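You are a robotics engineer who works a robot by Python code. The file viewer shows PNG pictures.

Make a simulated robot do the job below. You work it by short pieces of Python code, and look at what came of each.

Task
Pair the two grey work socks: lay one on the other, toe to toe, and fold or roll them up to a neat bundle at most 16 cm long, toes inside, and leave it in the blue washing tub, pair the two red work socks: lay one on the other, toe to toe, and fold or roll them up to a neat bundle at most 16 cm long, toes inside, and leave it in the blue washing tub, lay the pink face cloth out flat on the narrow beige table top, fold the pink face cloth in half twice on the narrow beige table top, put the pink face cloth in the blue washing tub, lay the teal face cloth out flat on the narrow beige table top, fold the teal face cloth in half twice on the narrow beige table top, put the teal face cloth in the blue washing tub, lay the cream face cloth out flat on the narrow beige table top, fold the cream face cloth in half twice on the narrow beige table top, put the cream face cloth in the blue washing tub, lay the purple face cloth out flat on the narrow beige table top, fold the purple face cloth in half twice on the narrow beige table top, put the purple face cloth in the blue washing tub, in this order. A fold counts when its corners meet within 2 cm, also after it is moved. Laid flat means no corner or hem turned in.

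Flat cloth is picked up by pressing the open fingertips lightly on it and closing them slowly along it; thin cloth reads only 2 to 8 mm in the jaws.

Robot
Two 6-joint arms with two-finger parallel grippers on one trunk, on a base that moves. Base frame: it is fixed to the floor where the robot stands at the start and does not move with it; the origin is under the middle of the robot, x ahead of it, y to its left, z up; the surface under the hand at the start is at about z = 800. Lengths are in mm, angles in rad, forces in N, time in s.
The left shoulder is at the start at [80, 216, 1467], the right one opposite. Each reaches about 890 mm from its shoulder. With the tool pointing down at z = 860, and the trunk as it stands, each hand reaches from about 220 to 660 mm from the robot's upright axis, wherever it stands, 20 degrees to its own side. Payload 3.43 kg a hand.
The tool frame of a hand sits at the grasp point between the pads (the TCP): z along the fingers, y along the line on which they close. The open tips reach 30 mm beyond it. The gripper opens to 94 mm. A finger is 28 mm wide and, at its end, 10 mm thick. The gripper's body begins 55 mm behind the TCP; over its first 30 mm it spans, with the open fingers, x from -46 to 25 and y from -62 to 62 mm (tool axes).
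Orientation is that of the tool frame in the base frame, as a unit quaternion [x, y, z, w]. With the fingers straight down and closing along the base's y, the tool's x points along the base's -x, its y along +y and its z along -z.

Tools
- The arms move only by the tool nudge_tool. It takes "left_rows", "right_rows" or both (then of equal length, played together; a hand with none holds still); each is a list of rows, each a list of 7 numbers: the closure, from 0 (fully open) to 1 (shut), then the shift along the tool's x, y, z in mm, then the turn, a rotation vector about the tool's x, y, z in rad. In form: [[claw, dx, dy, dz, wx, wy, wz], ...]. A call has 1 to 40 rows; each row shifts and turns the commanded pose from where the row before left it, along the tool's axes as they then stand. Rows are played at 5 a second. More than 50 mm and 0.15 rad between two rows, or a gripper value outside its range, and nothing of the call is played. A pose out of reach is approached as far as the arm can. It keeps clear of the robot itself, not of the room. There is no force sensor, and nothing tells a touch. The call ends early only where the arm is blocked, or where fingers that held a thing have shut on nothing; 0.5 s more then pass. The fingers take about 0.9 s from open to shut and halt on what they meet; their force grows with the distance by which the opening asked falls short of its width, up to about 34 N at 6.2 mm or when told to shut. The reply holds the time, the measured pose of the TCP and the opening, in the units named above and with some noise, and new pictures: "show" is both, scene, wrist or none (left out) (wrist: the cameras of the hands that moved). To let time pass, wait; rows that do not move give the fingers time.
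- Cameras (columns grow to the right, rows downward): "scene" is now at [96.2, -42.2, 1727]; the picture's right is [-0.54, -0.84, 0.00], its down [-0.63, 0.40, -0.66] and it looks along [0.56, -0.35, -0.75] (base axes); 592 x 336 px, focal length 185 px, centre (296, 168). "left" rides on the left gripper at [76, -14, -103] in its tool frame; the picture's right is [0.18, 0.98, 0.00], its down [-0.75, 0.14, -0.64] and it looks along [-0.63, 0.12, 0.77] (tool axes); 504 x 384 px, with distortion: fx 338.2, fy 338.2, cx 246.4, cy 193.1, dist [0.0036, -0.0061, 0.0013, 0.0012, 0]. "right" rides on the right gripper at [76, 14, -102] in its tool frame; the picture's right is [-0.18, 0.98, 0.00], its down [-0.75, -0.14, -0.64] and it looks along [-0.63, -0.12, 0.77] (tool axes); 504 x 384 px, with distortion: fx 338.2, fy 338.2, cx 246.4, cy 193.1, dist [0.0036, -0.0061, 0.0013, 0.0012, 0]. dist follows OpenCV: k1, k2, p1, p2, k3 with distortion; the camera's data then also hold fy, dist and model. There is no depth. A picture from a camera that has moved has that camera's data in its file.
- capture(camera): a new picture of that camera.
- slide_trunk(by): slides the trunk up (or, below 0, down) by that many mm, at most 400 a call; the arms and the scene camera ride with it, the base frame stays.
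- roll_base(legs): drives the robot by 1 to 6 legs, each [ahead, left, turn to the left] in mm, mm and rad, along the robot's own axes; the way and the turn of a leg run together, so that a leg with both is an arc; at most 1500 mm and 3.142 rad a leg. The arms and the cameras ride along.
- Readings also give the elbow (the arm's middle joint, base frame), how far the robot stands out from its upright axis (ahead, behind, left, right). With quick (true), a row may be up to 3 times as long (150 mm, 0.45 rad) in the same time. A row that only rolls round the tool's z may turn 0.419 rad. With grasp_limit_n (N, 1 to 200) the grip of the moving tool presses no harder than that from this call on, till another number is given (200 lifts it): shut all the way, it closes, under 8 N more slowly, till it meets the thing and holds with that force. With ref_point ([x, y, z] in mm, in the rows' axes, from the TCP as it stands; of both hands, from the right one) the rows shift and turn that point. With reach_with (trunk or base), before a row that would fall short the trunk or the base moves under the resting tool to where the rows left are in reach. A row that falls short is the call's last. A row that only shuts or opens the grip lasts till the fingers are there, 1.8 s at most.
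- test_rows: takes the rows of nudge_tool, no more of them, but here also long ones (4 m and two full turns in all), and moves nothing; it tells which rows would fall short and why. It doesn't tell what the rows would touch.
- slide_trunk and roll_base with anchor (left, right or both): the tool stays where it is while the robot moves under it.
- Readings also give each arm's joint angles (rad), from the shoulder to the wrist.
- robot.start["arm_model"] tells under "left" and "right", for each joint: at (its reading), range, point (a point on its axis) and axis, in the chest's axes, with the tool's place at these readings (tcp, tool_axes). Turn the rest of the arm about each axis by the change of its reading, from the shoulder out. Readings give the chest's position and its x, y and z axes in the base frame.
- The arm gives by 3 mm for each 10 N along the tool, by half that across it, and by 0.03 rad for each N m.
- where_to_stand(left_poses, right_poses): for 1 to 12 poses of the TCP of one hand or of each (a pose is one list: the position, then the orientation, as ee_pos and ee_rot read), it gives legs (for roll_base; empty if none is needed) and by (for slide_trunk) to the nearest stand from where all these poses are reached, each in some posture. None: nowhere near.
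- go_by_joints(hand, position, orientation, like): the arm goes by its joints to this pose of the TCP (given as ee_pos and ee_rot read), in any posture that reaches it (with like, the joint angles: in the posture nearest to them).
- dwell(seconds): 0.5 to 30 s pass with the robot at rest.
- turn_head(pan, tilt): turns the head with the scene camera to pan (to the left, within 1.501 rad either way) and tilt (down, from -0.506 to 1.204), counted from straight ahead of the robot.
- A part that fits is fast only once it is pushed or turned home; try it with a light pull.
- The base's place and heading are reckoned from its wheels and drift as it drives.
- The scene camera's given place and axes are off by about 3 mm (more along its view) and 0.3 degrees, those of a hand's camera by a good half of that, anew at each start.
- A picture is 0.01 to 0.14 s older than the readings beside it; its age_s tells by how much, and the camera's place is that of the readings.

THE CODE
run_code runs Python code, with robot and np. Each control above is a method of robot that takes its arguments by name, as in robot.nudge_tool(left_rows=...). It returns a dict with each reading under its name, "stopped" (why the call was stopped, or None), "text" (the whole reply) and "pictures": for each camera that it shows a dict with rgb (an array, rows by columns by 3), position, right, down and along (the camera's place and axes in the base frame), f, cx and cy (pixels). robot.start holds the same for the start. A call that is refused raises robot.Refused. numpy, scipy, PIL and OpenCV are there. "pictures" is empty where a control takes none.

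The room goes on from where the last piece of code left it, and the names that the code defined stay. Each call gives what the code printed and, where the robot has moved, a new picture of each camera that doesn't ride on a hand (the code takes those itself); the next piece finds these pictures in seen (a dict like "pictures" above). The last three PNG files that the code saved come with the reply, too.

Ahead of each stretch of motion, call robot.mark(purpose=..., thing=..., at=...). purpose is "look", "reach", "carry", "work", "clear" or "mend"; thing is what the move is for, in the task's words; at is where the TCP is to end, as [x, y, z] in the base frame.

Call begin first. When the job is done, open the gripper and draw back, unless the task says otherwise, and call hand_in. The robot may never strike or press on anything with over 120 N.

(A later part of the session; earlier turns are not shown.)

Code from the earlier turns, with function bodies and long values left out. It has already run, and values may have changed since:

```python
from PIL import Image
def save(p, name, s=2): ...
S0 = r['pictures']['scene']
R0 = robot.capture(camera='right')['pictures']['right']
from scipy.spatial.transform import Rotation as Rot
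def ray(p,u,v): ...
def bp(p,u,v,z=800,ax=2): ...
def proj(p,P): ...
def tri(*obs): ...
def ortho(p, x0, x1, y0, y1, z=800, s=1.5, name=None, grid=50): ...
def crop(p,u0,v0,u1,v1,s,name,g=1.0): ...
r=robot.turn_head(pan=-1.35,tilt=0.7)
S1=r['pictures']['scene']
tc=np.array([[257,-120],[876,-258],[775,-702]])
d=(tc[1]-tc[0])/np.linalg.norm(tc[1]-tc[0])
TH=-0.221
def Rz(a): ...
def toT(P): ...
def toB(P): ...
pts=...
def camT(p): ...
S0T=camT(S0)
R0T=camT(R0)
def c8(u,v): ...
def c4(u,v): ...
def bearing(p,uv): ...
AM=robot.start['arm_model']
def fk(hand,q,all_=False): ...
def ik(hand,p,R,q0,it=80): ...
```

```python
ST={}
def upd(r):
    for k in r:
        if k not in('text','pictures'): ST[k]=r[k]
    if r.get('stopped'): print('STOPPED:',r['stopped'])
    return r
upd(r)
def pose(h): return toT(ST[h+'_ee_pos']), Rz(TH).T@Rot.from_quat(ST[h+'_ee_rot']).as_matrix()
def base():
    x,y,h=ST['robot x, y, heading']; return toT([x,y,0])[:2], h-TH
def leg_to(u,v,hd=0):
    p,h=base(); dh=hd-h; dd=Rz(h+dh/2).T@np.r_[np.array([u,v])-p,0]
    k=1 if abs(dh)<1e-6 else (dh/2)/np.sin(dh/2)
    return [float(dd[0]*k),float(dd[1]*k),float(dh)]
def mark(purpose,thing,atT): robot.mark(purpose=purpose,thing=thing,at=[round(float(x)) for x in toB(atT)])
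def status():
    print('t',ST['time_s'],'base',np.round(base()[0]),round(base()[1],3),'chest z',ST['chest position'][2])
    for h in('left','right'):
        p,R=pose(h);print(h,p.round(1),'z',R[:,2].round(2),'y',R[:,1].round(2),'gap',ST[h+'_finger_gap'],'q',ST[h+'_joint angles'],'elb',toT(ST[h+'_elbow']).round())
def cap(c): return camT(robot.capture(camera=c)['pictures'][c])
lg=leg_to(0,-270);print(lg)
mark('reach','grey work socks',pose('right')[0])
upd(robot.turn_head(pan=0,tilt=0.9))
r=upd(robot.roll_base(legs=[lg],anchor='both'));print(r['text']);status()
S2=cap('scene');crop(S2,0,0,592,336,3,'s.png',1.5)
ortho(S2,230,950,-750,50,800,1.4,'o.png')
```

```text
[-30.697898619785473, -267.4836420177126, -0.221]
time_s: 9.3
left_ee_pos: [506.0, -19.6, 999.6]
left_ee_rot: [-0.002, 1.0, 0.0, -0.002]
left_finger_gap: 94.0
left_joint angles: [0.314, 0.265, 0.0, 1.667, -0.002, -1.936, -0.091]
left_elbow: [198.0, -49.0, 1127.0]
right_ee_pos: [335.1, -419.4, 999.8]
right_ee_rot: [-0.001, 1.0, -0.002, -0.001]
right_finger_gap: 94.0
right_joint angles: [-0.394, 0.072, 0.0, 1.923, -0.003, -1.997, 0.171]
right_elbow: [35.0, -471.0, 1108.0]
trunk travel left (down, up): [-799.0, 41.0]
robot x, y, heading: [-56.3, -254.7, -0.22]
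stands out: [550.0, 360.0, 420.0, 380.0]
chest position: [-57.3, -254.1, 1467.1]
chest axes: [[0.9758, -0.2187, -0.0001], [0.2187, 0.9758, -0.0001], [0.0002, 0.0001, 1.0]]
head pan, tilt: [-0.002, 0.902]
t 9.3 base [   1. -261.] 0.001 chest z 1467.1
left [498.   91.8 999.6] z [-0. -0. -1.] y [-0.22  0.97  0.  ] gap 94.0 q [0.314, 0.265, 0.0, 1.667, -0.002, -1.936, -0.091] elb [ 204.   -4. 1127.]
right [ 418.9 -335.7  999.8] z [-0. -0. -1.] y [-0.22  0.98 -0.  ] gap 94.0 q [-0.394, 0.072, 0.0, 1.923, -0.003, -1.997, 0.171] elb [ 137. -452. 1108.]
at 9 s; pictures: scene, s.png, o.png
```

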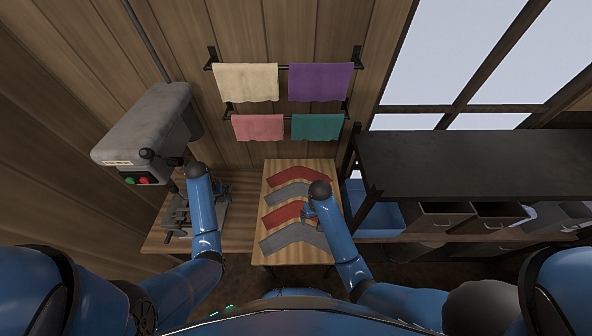

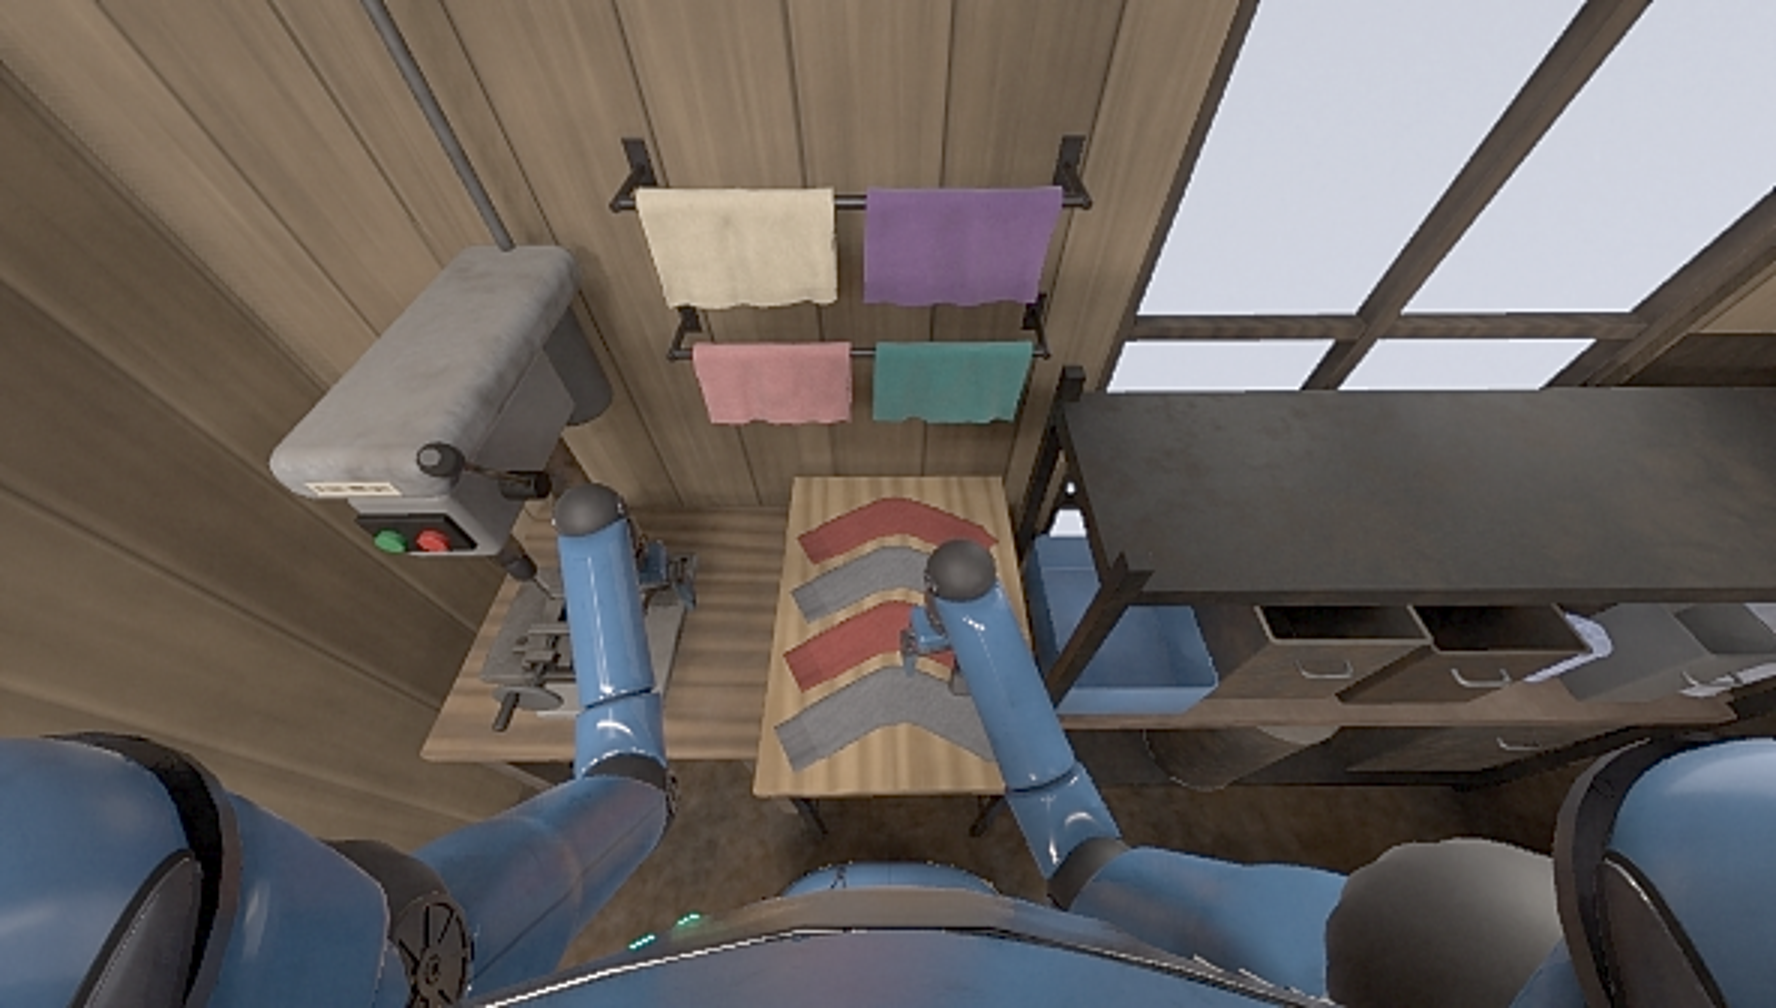

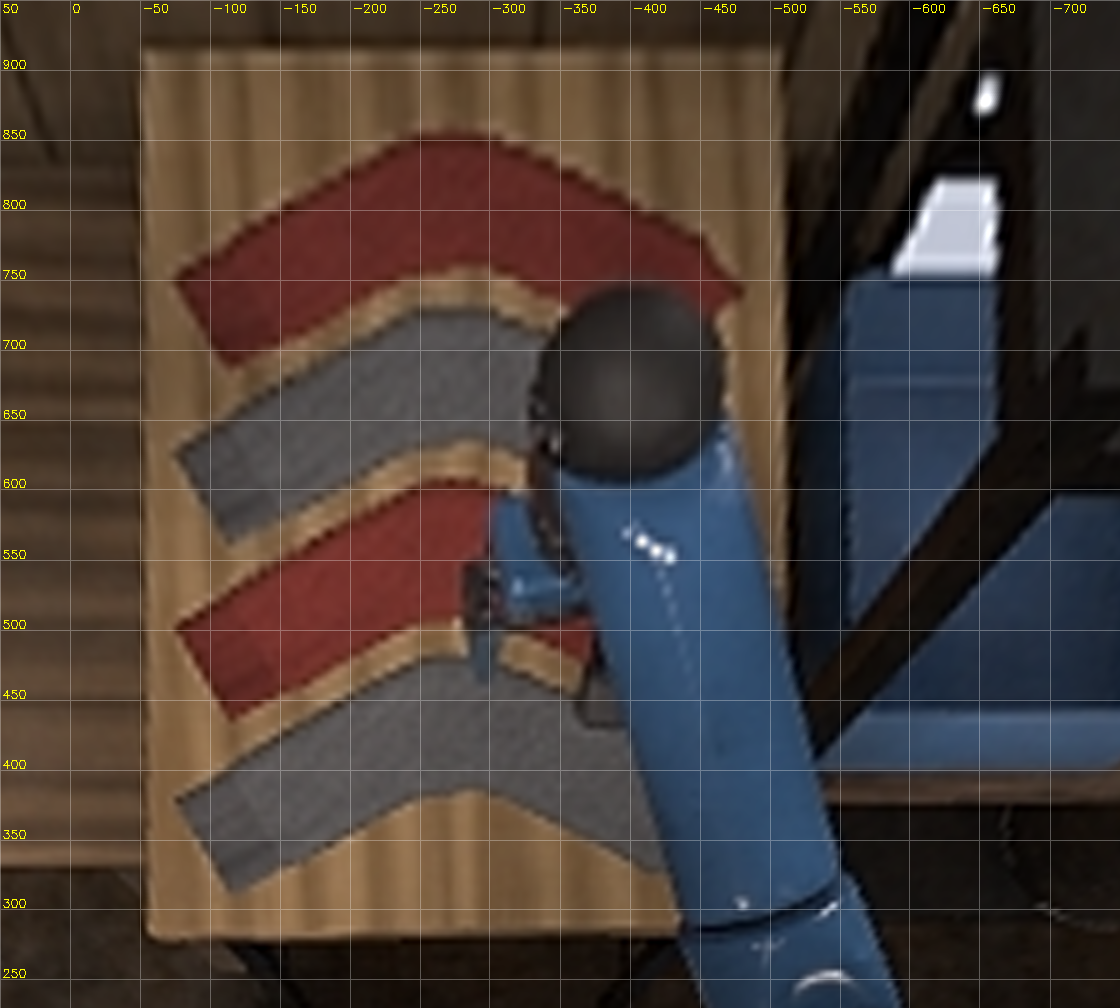

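```python
def s3(u,v): return ((u+.5)/3-.5,(v+.5)/3-.5)
S0s=dict(S0T);S0s['position']=S0T['position']+[2,7,0]
crop(S2,325,110,435,260,8,'c.png',1.9)
pts2={'purple TL':(866,187),'purple BL':(864,303),'purple TR':(1062,186),'purple BR':(1036,303),'cream TR':(833,188),'cream BR':(836,302),'cream BL':(668,306),'pink TL':(693,343),'pink BL':(711,423),'pink TR':(850,343),'pink BR':(850,420),'teal TL':(876,343),'teal BL':(873,419),'teal TR':(1032,342),'teal BR':(1014,421),'post':(1073,371),'tableFL':(793,477),'tableFR':(1001,477),'rail up R end':(1089,204),'rail low L':(672,356)}
for k,b in pts2.items():
    X,e=tri((S0s,*s3(*pts[k][0])),(S2,*s3(*b)));print(k,X.round(),e)
print('knob',tri((S0s,*s3(588,549)),(S2,*s3(435,458))))
print('post front',tri((S0s,*c8(540,488)),(S2,*s3(1120,552))), tri((S0s,*c8(622,512)),(S2,*s3(1153,571))))
R1=cap('right');ortho(R1,230,800,-650,-30,800,1.8,'o.png')
ortho(S0s,230,950,-600,0,800,1.5,'o2.png')
```

```text
purple TL [ 808. -234. 1441.] [array([0. , 0.1]), array([ 0. , -0.1])]
purple BL [ 801. -226. 1294.] [array([0. , 0.1]), array([ 0. , -0.1])]
purple TR [ 810. -466. 1440.] [array([-0. , -0.3]), array([-0.1,  0.4])]
purple BR [ 803. -465. 1293.] [array([0. , 0.1]), array([ 0. , -0.1])]
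cream TR [ 812. -194. 1437.] [array([-0. , -0.2]), array([0. , 0.2])]
cream BR [ 811. -187. 1289.] [array([0., 0.]), array([ 0., -0.])]
cream BL [ 793.   43. 1294.] [array([-0. , -0.1]), array([0. , 0.1])]
pink TL [ 808.   32. 1224.] [array([0. , 0.1]), array([-0. , -0.1])]
pink BL [ 804.   44. 1065.] [array([0. , 0.1]), array([ 0. , -0.1])]
pink TR [ 815. -202. 1219.] [array([0. , 0.1]), array([ 0. , -0.1])]
pink BR [ 807. -194. 1068.] [array([-0. , -0.1]), array([0. , 0.1])]
teal TL [ 809. -241. 1224.] [array([0. , 0.2]), array([ 0. , -0.3])]
teal BL [ 814. -233. 1064.] [array([-0. , -0.1]), array([0. , 0.1])]
teal TR [ 812. -475. 1222.] [array([-0., -0.]), array([0., 0.])]
teal BR [ 806. -474. 1068.] [array([0. , 0.1]), array([ 0. , -0.1])]
post [ 781. -538. 1192.] [array([-0. , -0.2]), array([-0. ,  0.2])]
tableFL [908. -50. 803.] [array([-0.1, -0.2]), array([0. , 0.3])]
tableFR [ 921. -511.  791.] [array([-0.,  0.]), array([ 0., -0.])]
rail up R end [ 812. -504. 1419.] [array([-0. , -0.1]), array([-0. ,  0.1])]
rail low L [ 801.   66. 1208.] [array([0.1, 0.4]), array([-0. , -0.4])]
knob (array([ 422.37938255,  116.97786824, 1385.20121714]), [array([0. , 0.1]), array([-0. , -0.1])])
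post front (array([ 456.07271437, -523.83333218, 1194.4521723 ]), [array([0.1, 0.3]), array([-0. , -0.4])]) (array([ 433.00174512, -556.5014944 , 1189.49097742]), [array([0. , 0.1]), array([-0. , -0.2])])
at 9 s; pictures: c.png, o.png, o2.png
```

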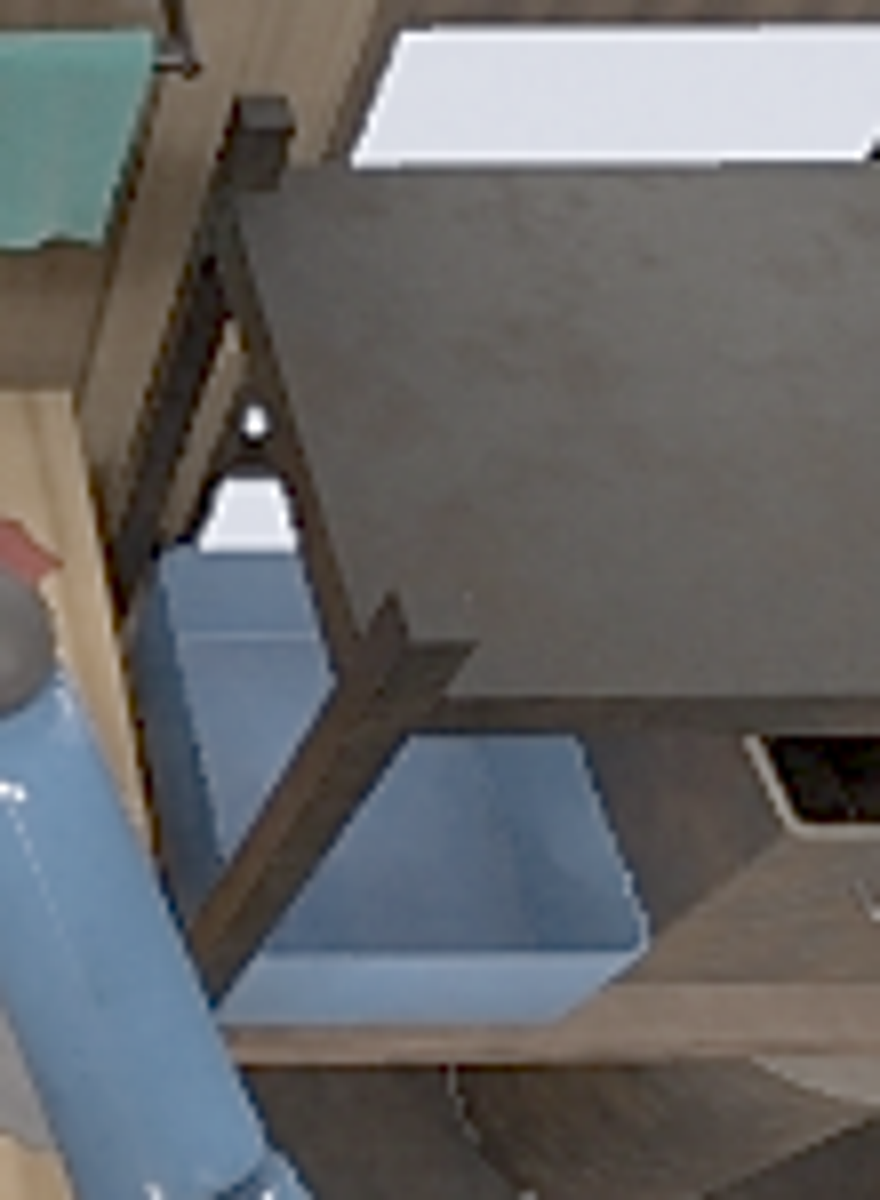

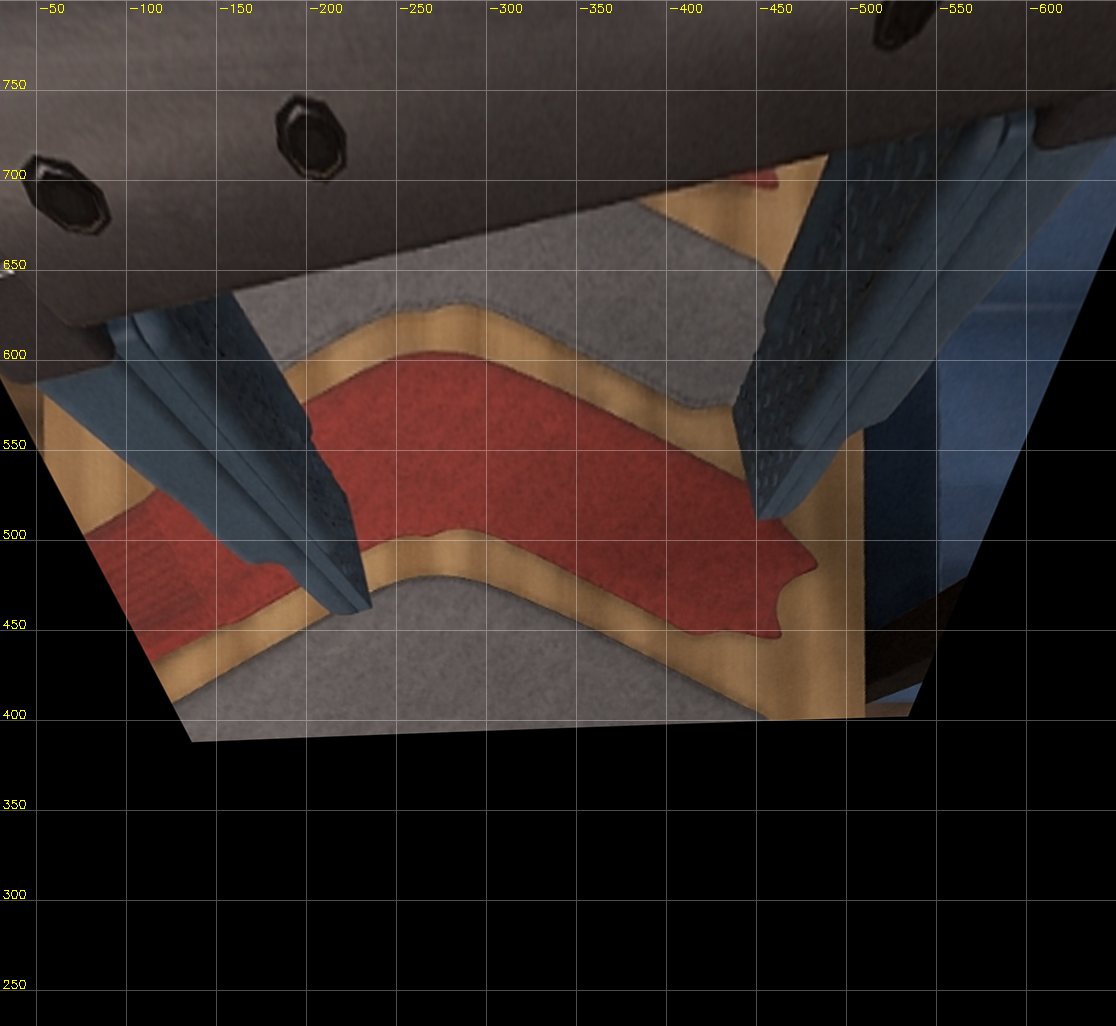

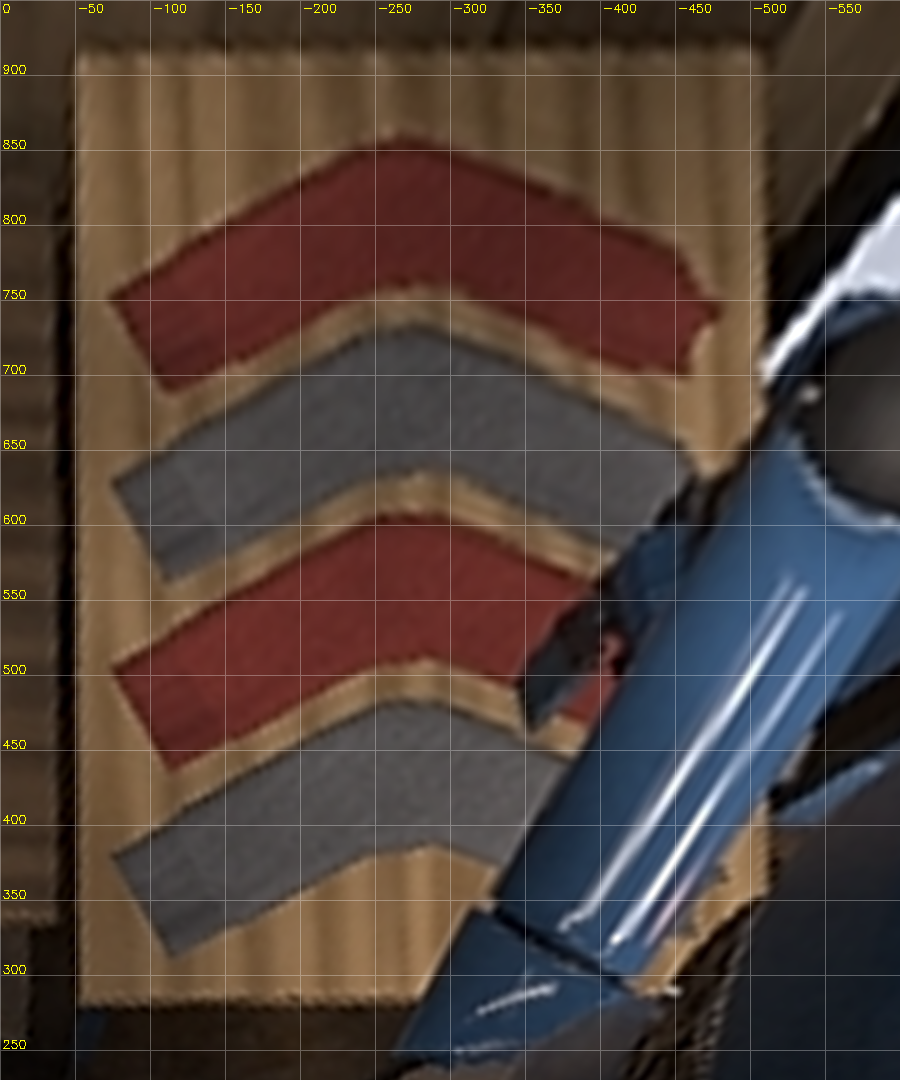

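```python
def d8(u,v): return (325+(u+.5)/8-.5,110+(v+.5)/8-.5)
R0s=dict(R0T);R0s['position']=R0T['position']+[2,7,0]
print('rim BL',tri((S0s,*c8(165,560)),(S2,*d8(160,548))))
for z in (550,600,650,700,750):
    print(z,'rimFR',bp(S2,*d8(645,948),z).round(),'rimR',bp(S2,*d8(578,735),z).round(),'S0 rimBR',bp(S0s,*c8(393,496),z).round(),'floor BL',bp(S2,*d8(178,635),z).round(),'floorL',bp(S2,*d8(222,860),z).round(),'R floorL',bp(R0s,*c4(65,340),z).round(),'R floorback',bp(R0s,*c4(100,838),z).round(),'frontbot',bp(S2,*d8(562,1020),z).round(),'shelf edge',bp(S2,*d8(600,1050),z).round())
for U in (426,440): print('top shelf front',bp(S2,*d8(600,697),U,0).round(),bp(S2,*d8(600,735),U,0).round())
```

```text
rim BL (array([ 750.43384778, -554.36163902,  807.94021461]), [array([-0.,  0.]), array([0., 0.])])
550 rimFR [ 539. -963.  550.] rimR [ 730. -974.  550.] S0 rimBR [ 929. -985.  550.] floor BL [ 834. -638.  550.] floorL [ 614. -637.  550.] R floorL [ 582. -722.  550.] R floorback [ 870. -817.  550.] frontbot [ 482. -877.  550.] shelf edge [ 460. -899.  550.]
600 rimFR [ 521. -933.  600.] rimR [ 704. -943.  600.] S0 rimBR [ 894. -944.  600.] floor BL [ 803. -622.  600.] floorL [ 592. -621.  600.] R floorL [ 560. -688.  600.] R floorback [ 823. -774.  600.] frontbot [ 466. -851.  600.] shelf edge [ 444. -872.  600.]
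650 rimFR [ 502. -903.  650.] rimR [ 677. -913.  650.] S0 rimBR [ 859. -902.  650.] floor BL [ 772. -606.  650.] floorL [ 571. -605.  650.] R floorL [ 539. -653.  650.] R floorback [ 775. -731.  650.] frontbot [ 450. -825.  650.] shelf edge [ 429. -845.  650.]
700 rimFR [ 484. -873.  700.] rimR [ 650. -883.  700.] S0 rimBR [ 824. -861.  700.] floor BL [ 741. -590.  700.] floorL [ 549. -589.  700.] R floorL [ 517. -618.  700.] R floorback [ 727. -688.  700.] frontbot [ 434. -799.  700.] shelf edge [ 414. -817.  700.]
750 rimFR [ 465. -843.  750.] rimR [ 624. -852.  750.] S0 rimBR [ 789. -820.  750.] floor BL [ 709. -573.  750.] floorL [ 527. -573.  750.] R floorL [ 495. -584.  750.] R floorback [ 680. -645.  750.] frontbot [ 418. -772.  750.] shelf edge [ 399. -790.  750.]
top shelf front [ 426. -621. 1156.] [ 426. -637. 1121.]
top shelf front [ 440. -637. 1131.] [ 440. -653. 1095.]
at 9 s; pictures: none, as the robot has not moved
```

```python
from scipy.interpolate import PchipInterpolator, CubicSpline
from scipy.spatial.transform import RotationSpline
R0_=np.diag([-1.,1,-1])
def ori(yaw=0,pitch=0,roll=0,lean=0):
    # fingers down; roll about the vertical (deg), then pitch forward (towards +u), lean to the left (+v), then yaw
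    return Rot.from_euler('z',yaw,degrees=True).as_matrix()@Rot.from_euler('x',lean,degrees=True).as_matrix()@Rot.from_euler('y',-pitch,degrees=True).as_matrix()@Rot.from_euler('z',roll,degrees=True).as_matrix()@R0_
CMD={};GAP={'left':94,'right':94}
def sync(hs=('left','right')):
    for h in hs: CMD[h]=pose(h)
sync()
def tip(h,cmd=True):
    p,R=CMD[h] if cmd else pose(h); return p+30*R[:,2]
def cur(h): return (tip(h),CMD[h][1],GAP[h])
def dense(keys,vmax=42,wmax=.13,nmin=2,ease=.5,start=None):
    # keys: {hand:[(tip,R,gap),...]} equal lengths; smooth path from the present pose through the keys
    K={h:[start[h] if start else cur(h)]+list(v) for h,v in keys.items()}
    n=len(next(iter(K.values())))
    vm=np.broadcast_to(vmax,n-1)
    seg=np.array([max(max(np.linalg.norm((np.array(k[i+1][0])-30*k[i+1][1][:,2])-(np.array(k[i][0])-30*k[i][1][:,2]))/vm[i],np.linalg.norm(np.array(k[i+1][0])-k[i][0])/vm[i],Rot.from_matrix(k[i][1].T@k[i+1][1]).magnitude()/wmax,abs(k[i+1][2]-k[i][2])/25,.3) for k in K.values()) for i in range(n-1)])
    s=np.r_[0,np.cumsum(seg)]
    N=max(nmin,int(np.ceil(s[-1]))+1)
    F={}
    for h,k in K.items():
        P=PchipInterpolator(s,np.array([x[0] for x in k],float));G=PchipInterpolator(s,np.array([x[2] for x in k],float))
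        Q=np.array([Rot.from_matrix(x[1]).as_quat() for x in k])
        for i in range(1,n):
            if Q[i]@Q[i-1]<0:Q[i]*=-1
        F[h]=(P,PchipInterpolator(s,Q),G)
    while True:
        w=np.ones(N);
        if N>3: w[0]=w[-1]=ease
        t=np.cumsum(w)/w.sum()*s[-1]
        out={h:[(P(x),Rot.from_quat(Q(x)).as_matrix(),float(G(x))) for x in t] for h,(P,Q,G) in F.items()}
        ok=True
        for h in out:
            a=K[h][0]
            for b in out[h]:
                if np.linalg.norm((b[0]-30*b[1][:,2])-(np.array(a[0])-30*a[1][:,2]))>49 or Rot.from_matrix(a[1].T@b[1]).magnitude()>.147: ok=False
                a=b
        if ok: return out
        N+=1
def cat(*ds):
    return {h:sum([d[h] for d in ds],[]) for h in ds[0]}
def last(D): return {h:D[h][-1] for h in D}
def rows_of(h,L,st=None):
    p,R=st or CMD[h];rows=[]
    for t,R2,g in L:
        p2=np.array(t)-30*R2[:,2]
        rows.append([float(np.clip(1-g/94,0,1))]+[float(x) for x in R.T@(p2-p)]+[float(x) for x in Rot.from_matrix(R.T@R2).as_rotvec()]);p,R=p2,R2
    return rows,(p,R)
def chestT():
    return toT(ST['chest position']), Rz(TH).T@np.array(ST['chest axes']).T
def check(D,dz=0,db=(0,0),q0=None,verbose=True):
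    c,A=chestT();c=c+[db[0],db[1],dz];res={}
    for h,L in D.items():
        q=np.array(q0[h] if q0 else ST[h+'_joint angles']);Qs=[];E=[];clr=[];tb=[];dq=0
        for t,R,g in L:
            q2,e=ik(h,A.T@(np.array(t)-30*R[:,2]-c),A.T@R,q);dq=max(dq,np.abs(q2-q).max()) if Qs else 0;q=q2;Qs.append(q);E.append(e)
            tt,ax,P,_=fk(h,q,True);P=P@A.T+c
            pts_=[(P[1]+(P[3]-P[1])*a,55) for a in np.linspace(.3,1,8)]+[(P[3]+(P[5]-P[3])*a,47) for a in np.linspace(0,1,10)]+[(P[5]+R[:,2]*a,42) for a in (40,80)]
            tcp=np.array(t)-30*R[:,2];sg=1 if h=='right' else -1
            pts_+=[(tcp+R@[x,y,z],2) for x in(-46,25) for y in(-62,0,62) for z in(-55,-85)]+[(tcp+R@[78,14*sg,-104],22)]+[(tcp+R@[x,y*(g/2+10),z],1) for x in(-14,14) for y in(-1,1) for z in(0,-30)]
            best=(1e9,'')
            for nm,lo,hi in OBS:
                for j,(pp,rr) in enumerate(pts_):
                    dd=np.linalg.norm(np.maximum(0,np.maximum(np.array(lo)-pp,pp-np.array(hi))))-rr
                    if nm in('table','tubfloor') and j>=33: continue
                    if dd<best[0]:best=(round(dd),nm,j)
            clr.append(best)
        Qs=np.array(Qs);i=int(np.argmin([x[0] for x in clr]));res[h]=q
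        if verbose: print(h,len(L),'rows; ik err max',round(max(E),1),'@',int(np.argmax(E)),'clear',clr[i],'@',i,'dq',round(dq,2),'\n  qmin',Qs.min(0).round(2),'qmax',Qs.max(0).round(2))
    return res
OBS=[('post',(426,-557,0),(458,-523,1193)),('post2',(765,-557,0),(800,-523,1193)),('topshelf',(428,-2000,1120),(800,-525,1157)),('table',(278,-510,770),(915,-53,800)),('wall',(920,-2000,0),(999,900,2500)),
('rail lo',(803,-505,1202),(821,70,1218)),('rail up',(803,-505,1412),(821,70,1428)),('knob',(400,95,1200),(560,200,1410)),('drill',(400,160,900),(900,400,1500)),
('tubF',(452,-826,650),(458,-562,782)),('tubB',(762,-826,650),(768,-562,782)),('tubL',(452,-568,650),(768,-562,782)),('tubR',(452,-828,650),(768,-822,782)),('tubfloor',(428,-2000,630),(800,-525,655))]
def play(D,show='none',**kw):
    n=len(next(iter(D.values())));r=None
    for i in range(0,n,40):
        a={};new={}
        for h,L in D.items(): a[h+'_rows'],new[h]=rows_of(h,L[i:i+40])
        r=upd(robot.nudge_tool(show=show,**a,**kw))
        for h in D: CMD[h]=new[h];GAP[h]=D[h][min(i+39,n-1)][2]
        if r['stopped']: print(r['text']);break
    for h in D:
        p,R=pose(h);print(h,'tip',tip(h,False).round(1),'err',(p-CMD[h][0]).round(1),round(Rot.from_matrix(R.T@CMD[h][1]).magnitude(),3),'gap',ST[h+'_finger_gap'],'t',ST['time_s'])
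    return r
def trunk(z):
    z0=ST['chest position'][2];upd(robot.slide_trunk(by=float(z-z0)));sync()
RL=ori(roll=26);RR=ori(roll=-25)
for dz in (-50,-80,-120):
    D=dense({'left':[((609,-127,860),RL,45),((609,-127,800),RL,45),((690,-135,960),ori(pitch=20,roll=26),0),((440,-135,960),ori(pitch=20,roll=26),0),((361,-127,805),RL,0)],
     'right':[((615,-428,860),RR,45),((615,-428,800),RR,45),((690,-420,960),ori(pitch=20,roll=-25),0),((440,-420,960),ori(pitch=20,roll=-25),0),((367,-428,805),RR,0)]})
    print(dz);check(D,dz)
```

```text
-50
left 30 rows; ik err max 19.1 @ 0 clear (-21, 'knob', 17) @ 0 dq 0.18 
  qmin [-0.33 -0.21  0.    0.78 -0.11 -2.01 -0.01] qmax [ 0.26  0.59  0.    2.22  0.   -1.36  0.76]
right 30 rows; ik err max 38.9 @ 0 clear (25, 'post', 20) @ 22 dq 0.18 
  qmin [-0.35 -0.22  0.    0.76 -0.07 -2.01  0.19] qmax [-0.09  0.6   0.    2.24  0.   -1.36  0.63]
-80
left 30 rows; ik err max 45.2 @ 0 clear (-21, 'knob', 17) @ 0 dq 0.16 
  qmin [-0.33 -0.19  0.    0.94 -0.11 -2.01 -0.01] qmax [ 0.26  0.57  0.    2.29  0.   -1.49  0.75]
right 30 rows; ik err max 69.0 @ 0 clear (25, 'post', 20) @ 22 dq 0.16 
  qmin [-0.35 -0.21  0.    0.92 -0.07 -2.01  0.19] qmax [-0.09  0.56  0.    2.31  0.   -1.48  0.62]
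-120
left 30 rows; ik err max 81.9 @ 0 clear (-20, 'knob', 17) @ 0 dq 0.16 
  qmin [-0.33 -0.17  0.    1.09 -0.12 -2.01 -0.01] qmax [ 0.26  0.61  0.    2.36  0.   -1.63  0.75]
right 30 rows; ik err max 113.7 @ 0 clear (25, 'post', 20) @ 22 dq 0.16 
  qmin [-0.35 -0.17  0.    1.08 -0.07 -2.01  0.19] qmax [-0.09  0.59  0.    2.39  0.   -1.62  0.61]
at 9 s; pictures: none, as the robot has not moved
```

```python
mark('reach','grey work socks',(610,-428,830))
D=dense({'left':[((540,-30,965),ori(roll=20),75),((600,-127,945),RL,50)],'right':[((520,-390,960),ori(roll=-10),75),((605,-420,945),RR,50)]})
check(D)
play(D)
trunk(1395);status()
L=cap('left');R=cap('right');S=cap('scene')
save(L,'l.png');save(R,'r.png')
a=ortho(L,520,720,-260,-20,801,2.5);b=ortho(R,520,720,-540,-300,801,2.5);Image.fromarray(np.hstack([a,b])).save('o.png')
```

```text
left 7 rows; ik err max 0.0 @ 5 clear (-24, 'knob', 17) @ 0 dq 0.14 
  qmin [-0.16  0.26  0.    1.22 -0.   -1.94 -0.02] qmax [ 0.27  0.5   0.    1.67 -0.   -1.72  0.61]
right 7 rows; ik err max 0.0 @ 5 clear (37, 'post', 12) @ 6 dq 0.15 
  qmin [-0.35  0.1   0.    1.21 -0.   -1.98  0.2 ] qmax [-0.11  0.51  0.    1.88  0.   -1.72  0.54]
left tip [ 599.4 -127.1  945.3] err [-0.6 -0.2  0.3] 0.007 gap 50.0 t 11.2
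right tip [ 604.8 -419.8  945.7] err [-0.4  0.1  0.7] 0.006 gap 50.0 t 11.2
t 12.7 base [   1. -261.] 0.001 chest z 1394.8
left [ 600.  -127.4  903. ] z [ 0.    0.01 -1.  ] y [-0.43  0.9   0.  ] gap 50.0 q [-0.159, 0.503, 0.0, 1.225, -0.003, -1.726, 0.607] elb [ 284.  -78. 1095.]
right [ 605.2 -420.5  903.6] z [ 0.  0. -1.] y [0.42 0.91 0.  ] gap 50.0 q [-0.103, 0.506, 0.0, 1.222, 0.003, -1.726, 0.543] elb [ 287. -454. 1096.]
at 13 s; pictures: scene, l.png, r.png, o.png
```

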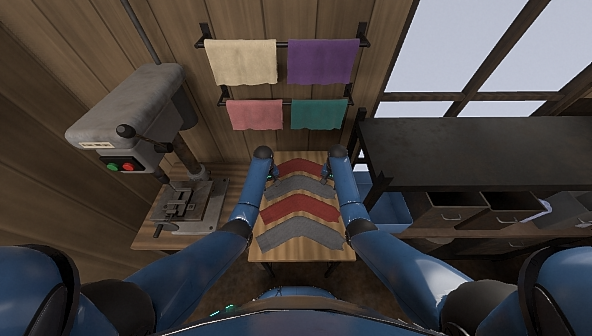

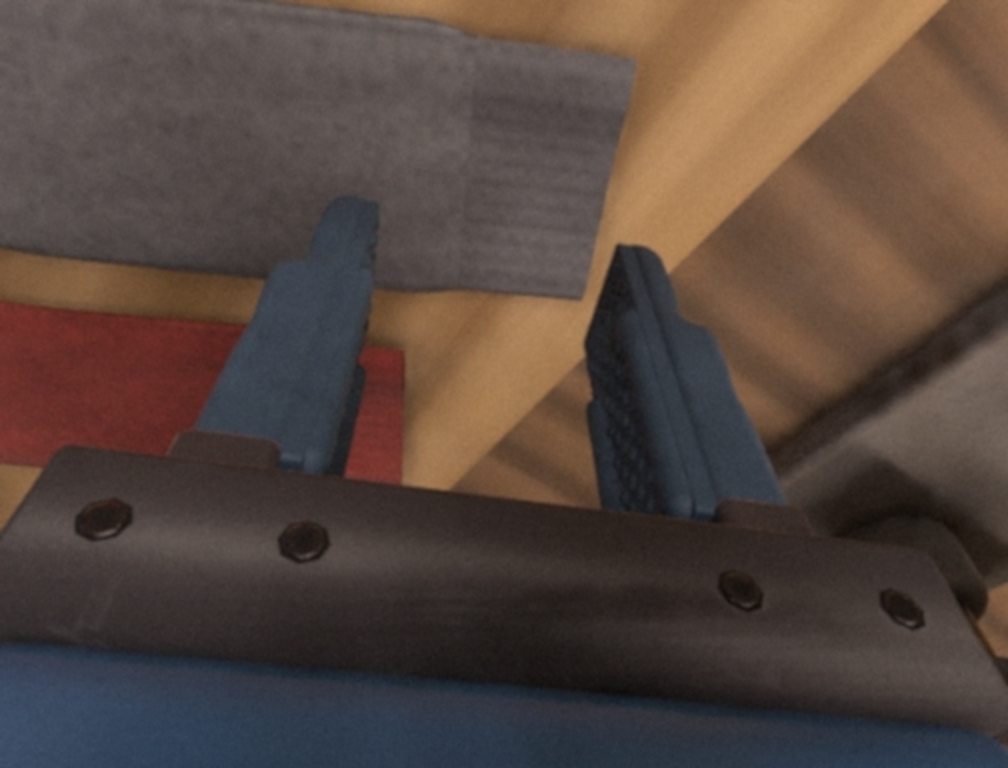

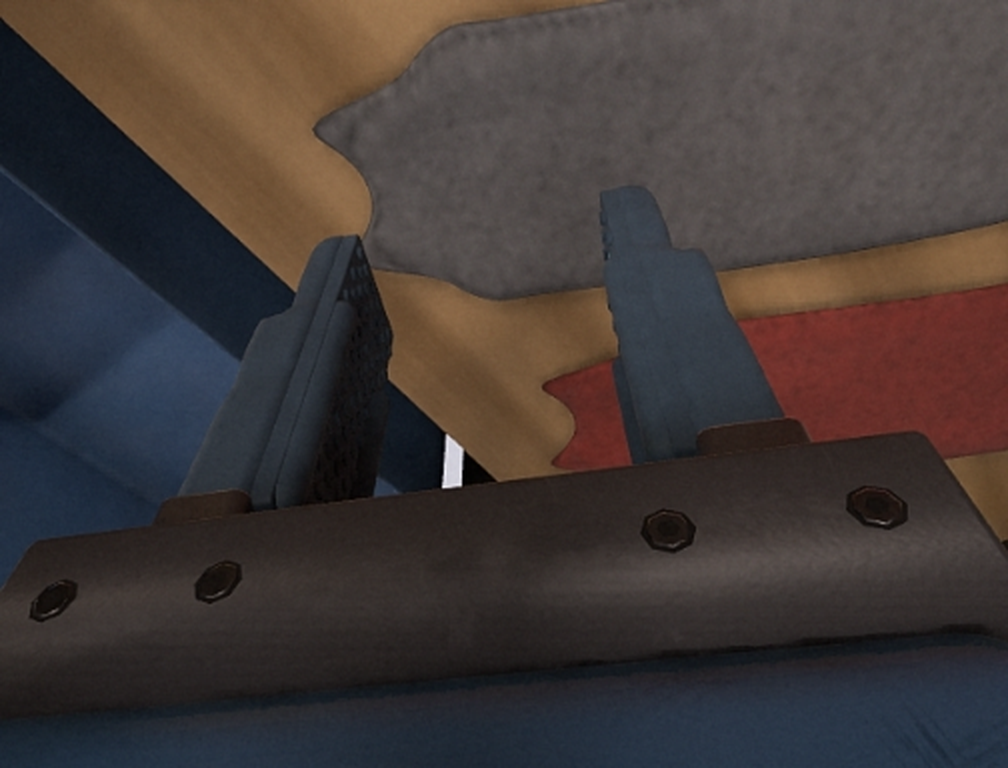

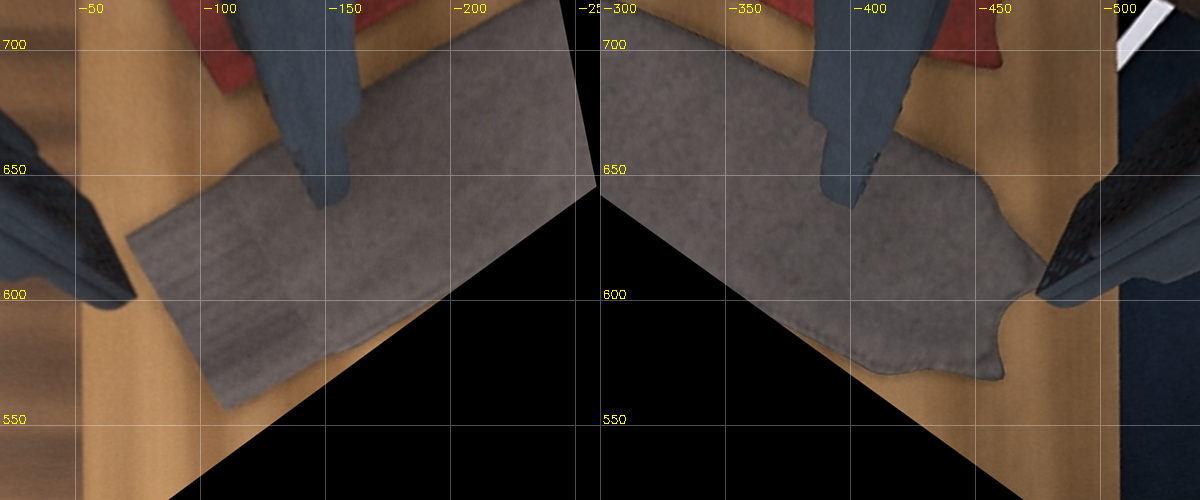

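```python
RL=ori(roll=29)
D=dense({'left':[((610,-123,820),RL,48),((610,-123,800),RL,48)],'right':[((615,-422,820),RR,48),((615,-422,800),RR,48)]},vmax=[40,10])
check(D);play(D);print(ST['chest position'])
L=cap('left');R=cap('right')
def two(name='h.png',g=1.3,s=1.6,a=None,b=None):
    a=a or L;b=b or R
    im=np.hstack([a['rgb'][::-1,::-1],b['rgb'][::-1,::-1]]);im=(255*(im/255.)**(1/g)).astype(np.uint8);save(im,name,s)
two()
```

```text
left 5 rows; ik err max 0.0 @ 1 clear (83, 'table', 20) @ 4 dq 0.14 
  qmin [-0.15  0.52  0.    0.89 -0.   -1.65  0.63] qmax [-0.15  0.56  0.    1.14 -0.   -1.46  0.65]
right 5 rows; ik err max 0.0 @ 1 clear (35, 'post', 11) @ 1 dq 0.15 
  qmin [-0.1   0.52  0.    0.88 -0.   -1.65  0.54] qmax [-0.1   0.57  0.    1.13  0.   -1.45  0.54]
left tip [ 609.7 -122.8  802.6] err [-0.4  0.2  2.6] 0.003 gap 47.2 t 13.8
right tip [ 614.4 -422.2  802.4] err [-0.7 -0.1  2.4] 0.005 gap 47.2 t 13.8
[-59.2, -253.7, 1395.1]
at 14 s; pictures: scene, h.png
```

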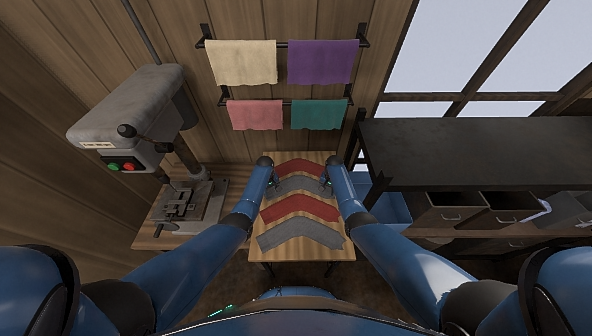

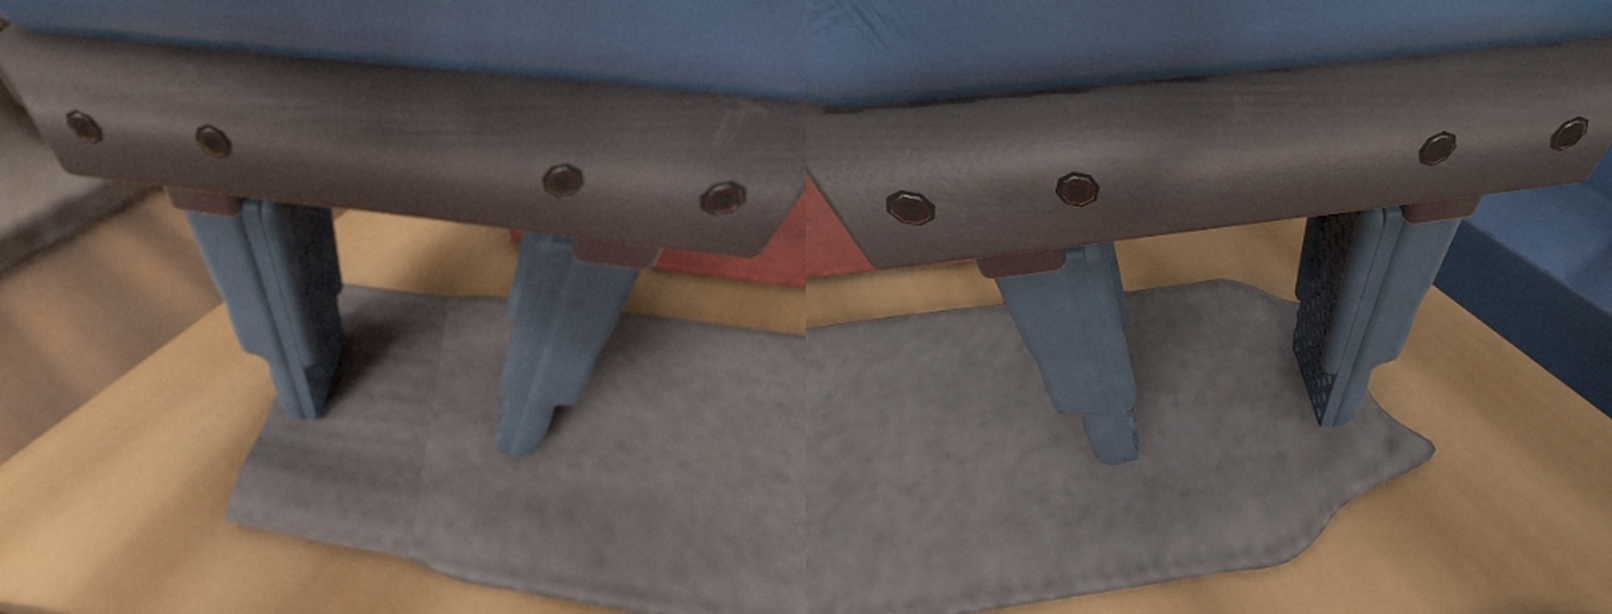

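```python
def pinch(sides,n=7,g1=0,dz=0):
    # sides: {hand: s}; s=+1 keeps the finger on the tool's +y side still, -1 the other, 0 symmetric
    D={}
    for h,s in sides.items():
        t,R,g=cur(h);y=R[:,1].copy();y[2]=0;L_=[]
        for i in range(1,n+1):
            gg=g+(g1-g)*i/n
            gl=g+(max(g1,5)-g)*i/n
            L_.append((t+s*y*(g-gl)/2+[0,0,dz],R,gg))
        L_.append(L_[-1]);D[h]=L_
    return D
play(pinch({'left':-1,'right':1},dz=1))
L=cap('left');R=cap('right');two()
```

```text
left tip [ 620.3 -141.5  802.8] err [-0.2  0.3  1.8] 0.005 gap 3.2 t 15.7
right tip [ 623.4 -403.3  802.5] err [-0.7 -0.7  1.5] 0.003 gap 3.6 t 15.7
at 16 s; pictures: scene, h.png
```

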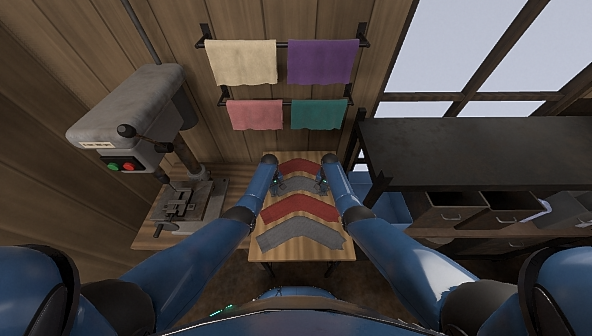

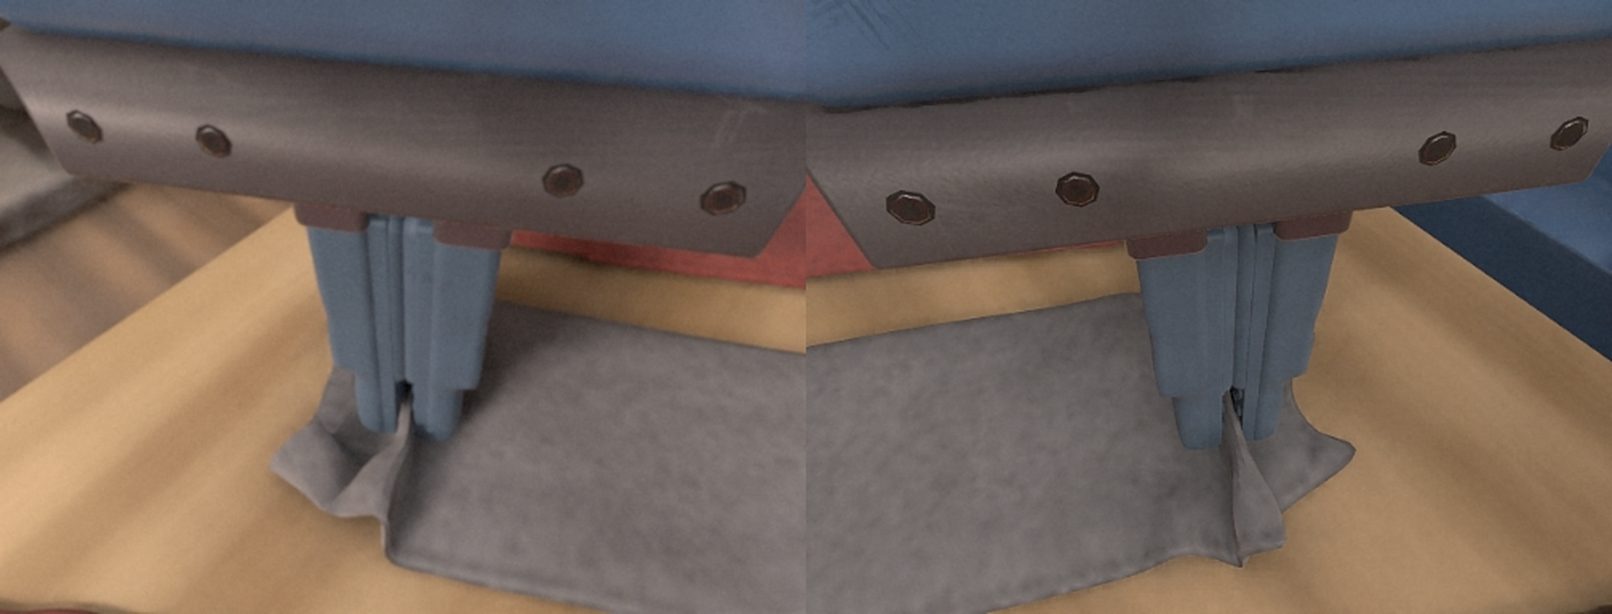

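```python
gl=tip('left');gr=tip('right');off=np.array([-247.5,-1,0])
mark('carry','grey work socks',gr+off+[0,0,30])
def both(fl,fr=None): return {'left':fl('left'),'right':(fr or fl)('right')}
def keys_sock(lst,g=0):
    return {'left':[(gl+np.array(dp),ori(pitch=pt,roll=29),g) for dp,pt in lst],'right':[(gr+np.array(dp),ori(pitch=pt,roll=-25),g) for dp,pt in lst]}
D=dense(keys_sock([((15,0,60),8),((-10,0,125),18),((-110,0,135),26),((-195,-1,125),30)]),vmax=32)
check(D);play(D)
L=cap('left');R=cap('right');S=cap('scene');two();crop(S,236,130,376,290,6,'c.png',1.4)
```

```text
left 12 rows; ik err max 0.0 @ 3 clear (97, 'table', 30) @ 0 dq 0.21 
  qmin [-0.4  -0.26  0.    0.86 -0.2  -1.64  0.68] qmax [-0.18  0.61  0.    2.24 -0.01 -1.44  0.87]
right 12 rows; ik err max 0.0 @ 3 clear (43, 'post', 21) @ 8 dq 0.21 
  qmin [-0.3  -0.27  0.    0.86 -0.15 -1.63  0.57] qmax [-0.13  0.61  0.    2.25 -0.   -1.44  0.71]
left tip [ 424.9 -142.8  926. ] err [-0.3 -0.1  0.1] 0.011 gap 3.2 t 18.6
right tip [ 428.8 -403.1  925.7] err [-0.2  0.4 -0.2] 0.007 gap 3.6 t 18.6
at 19 s; pictures: scene, h.png, c.png
```

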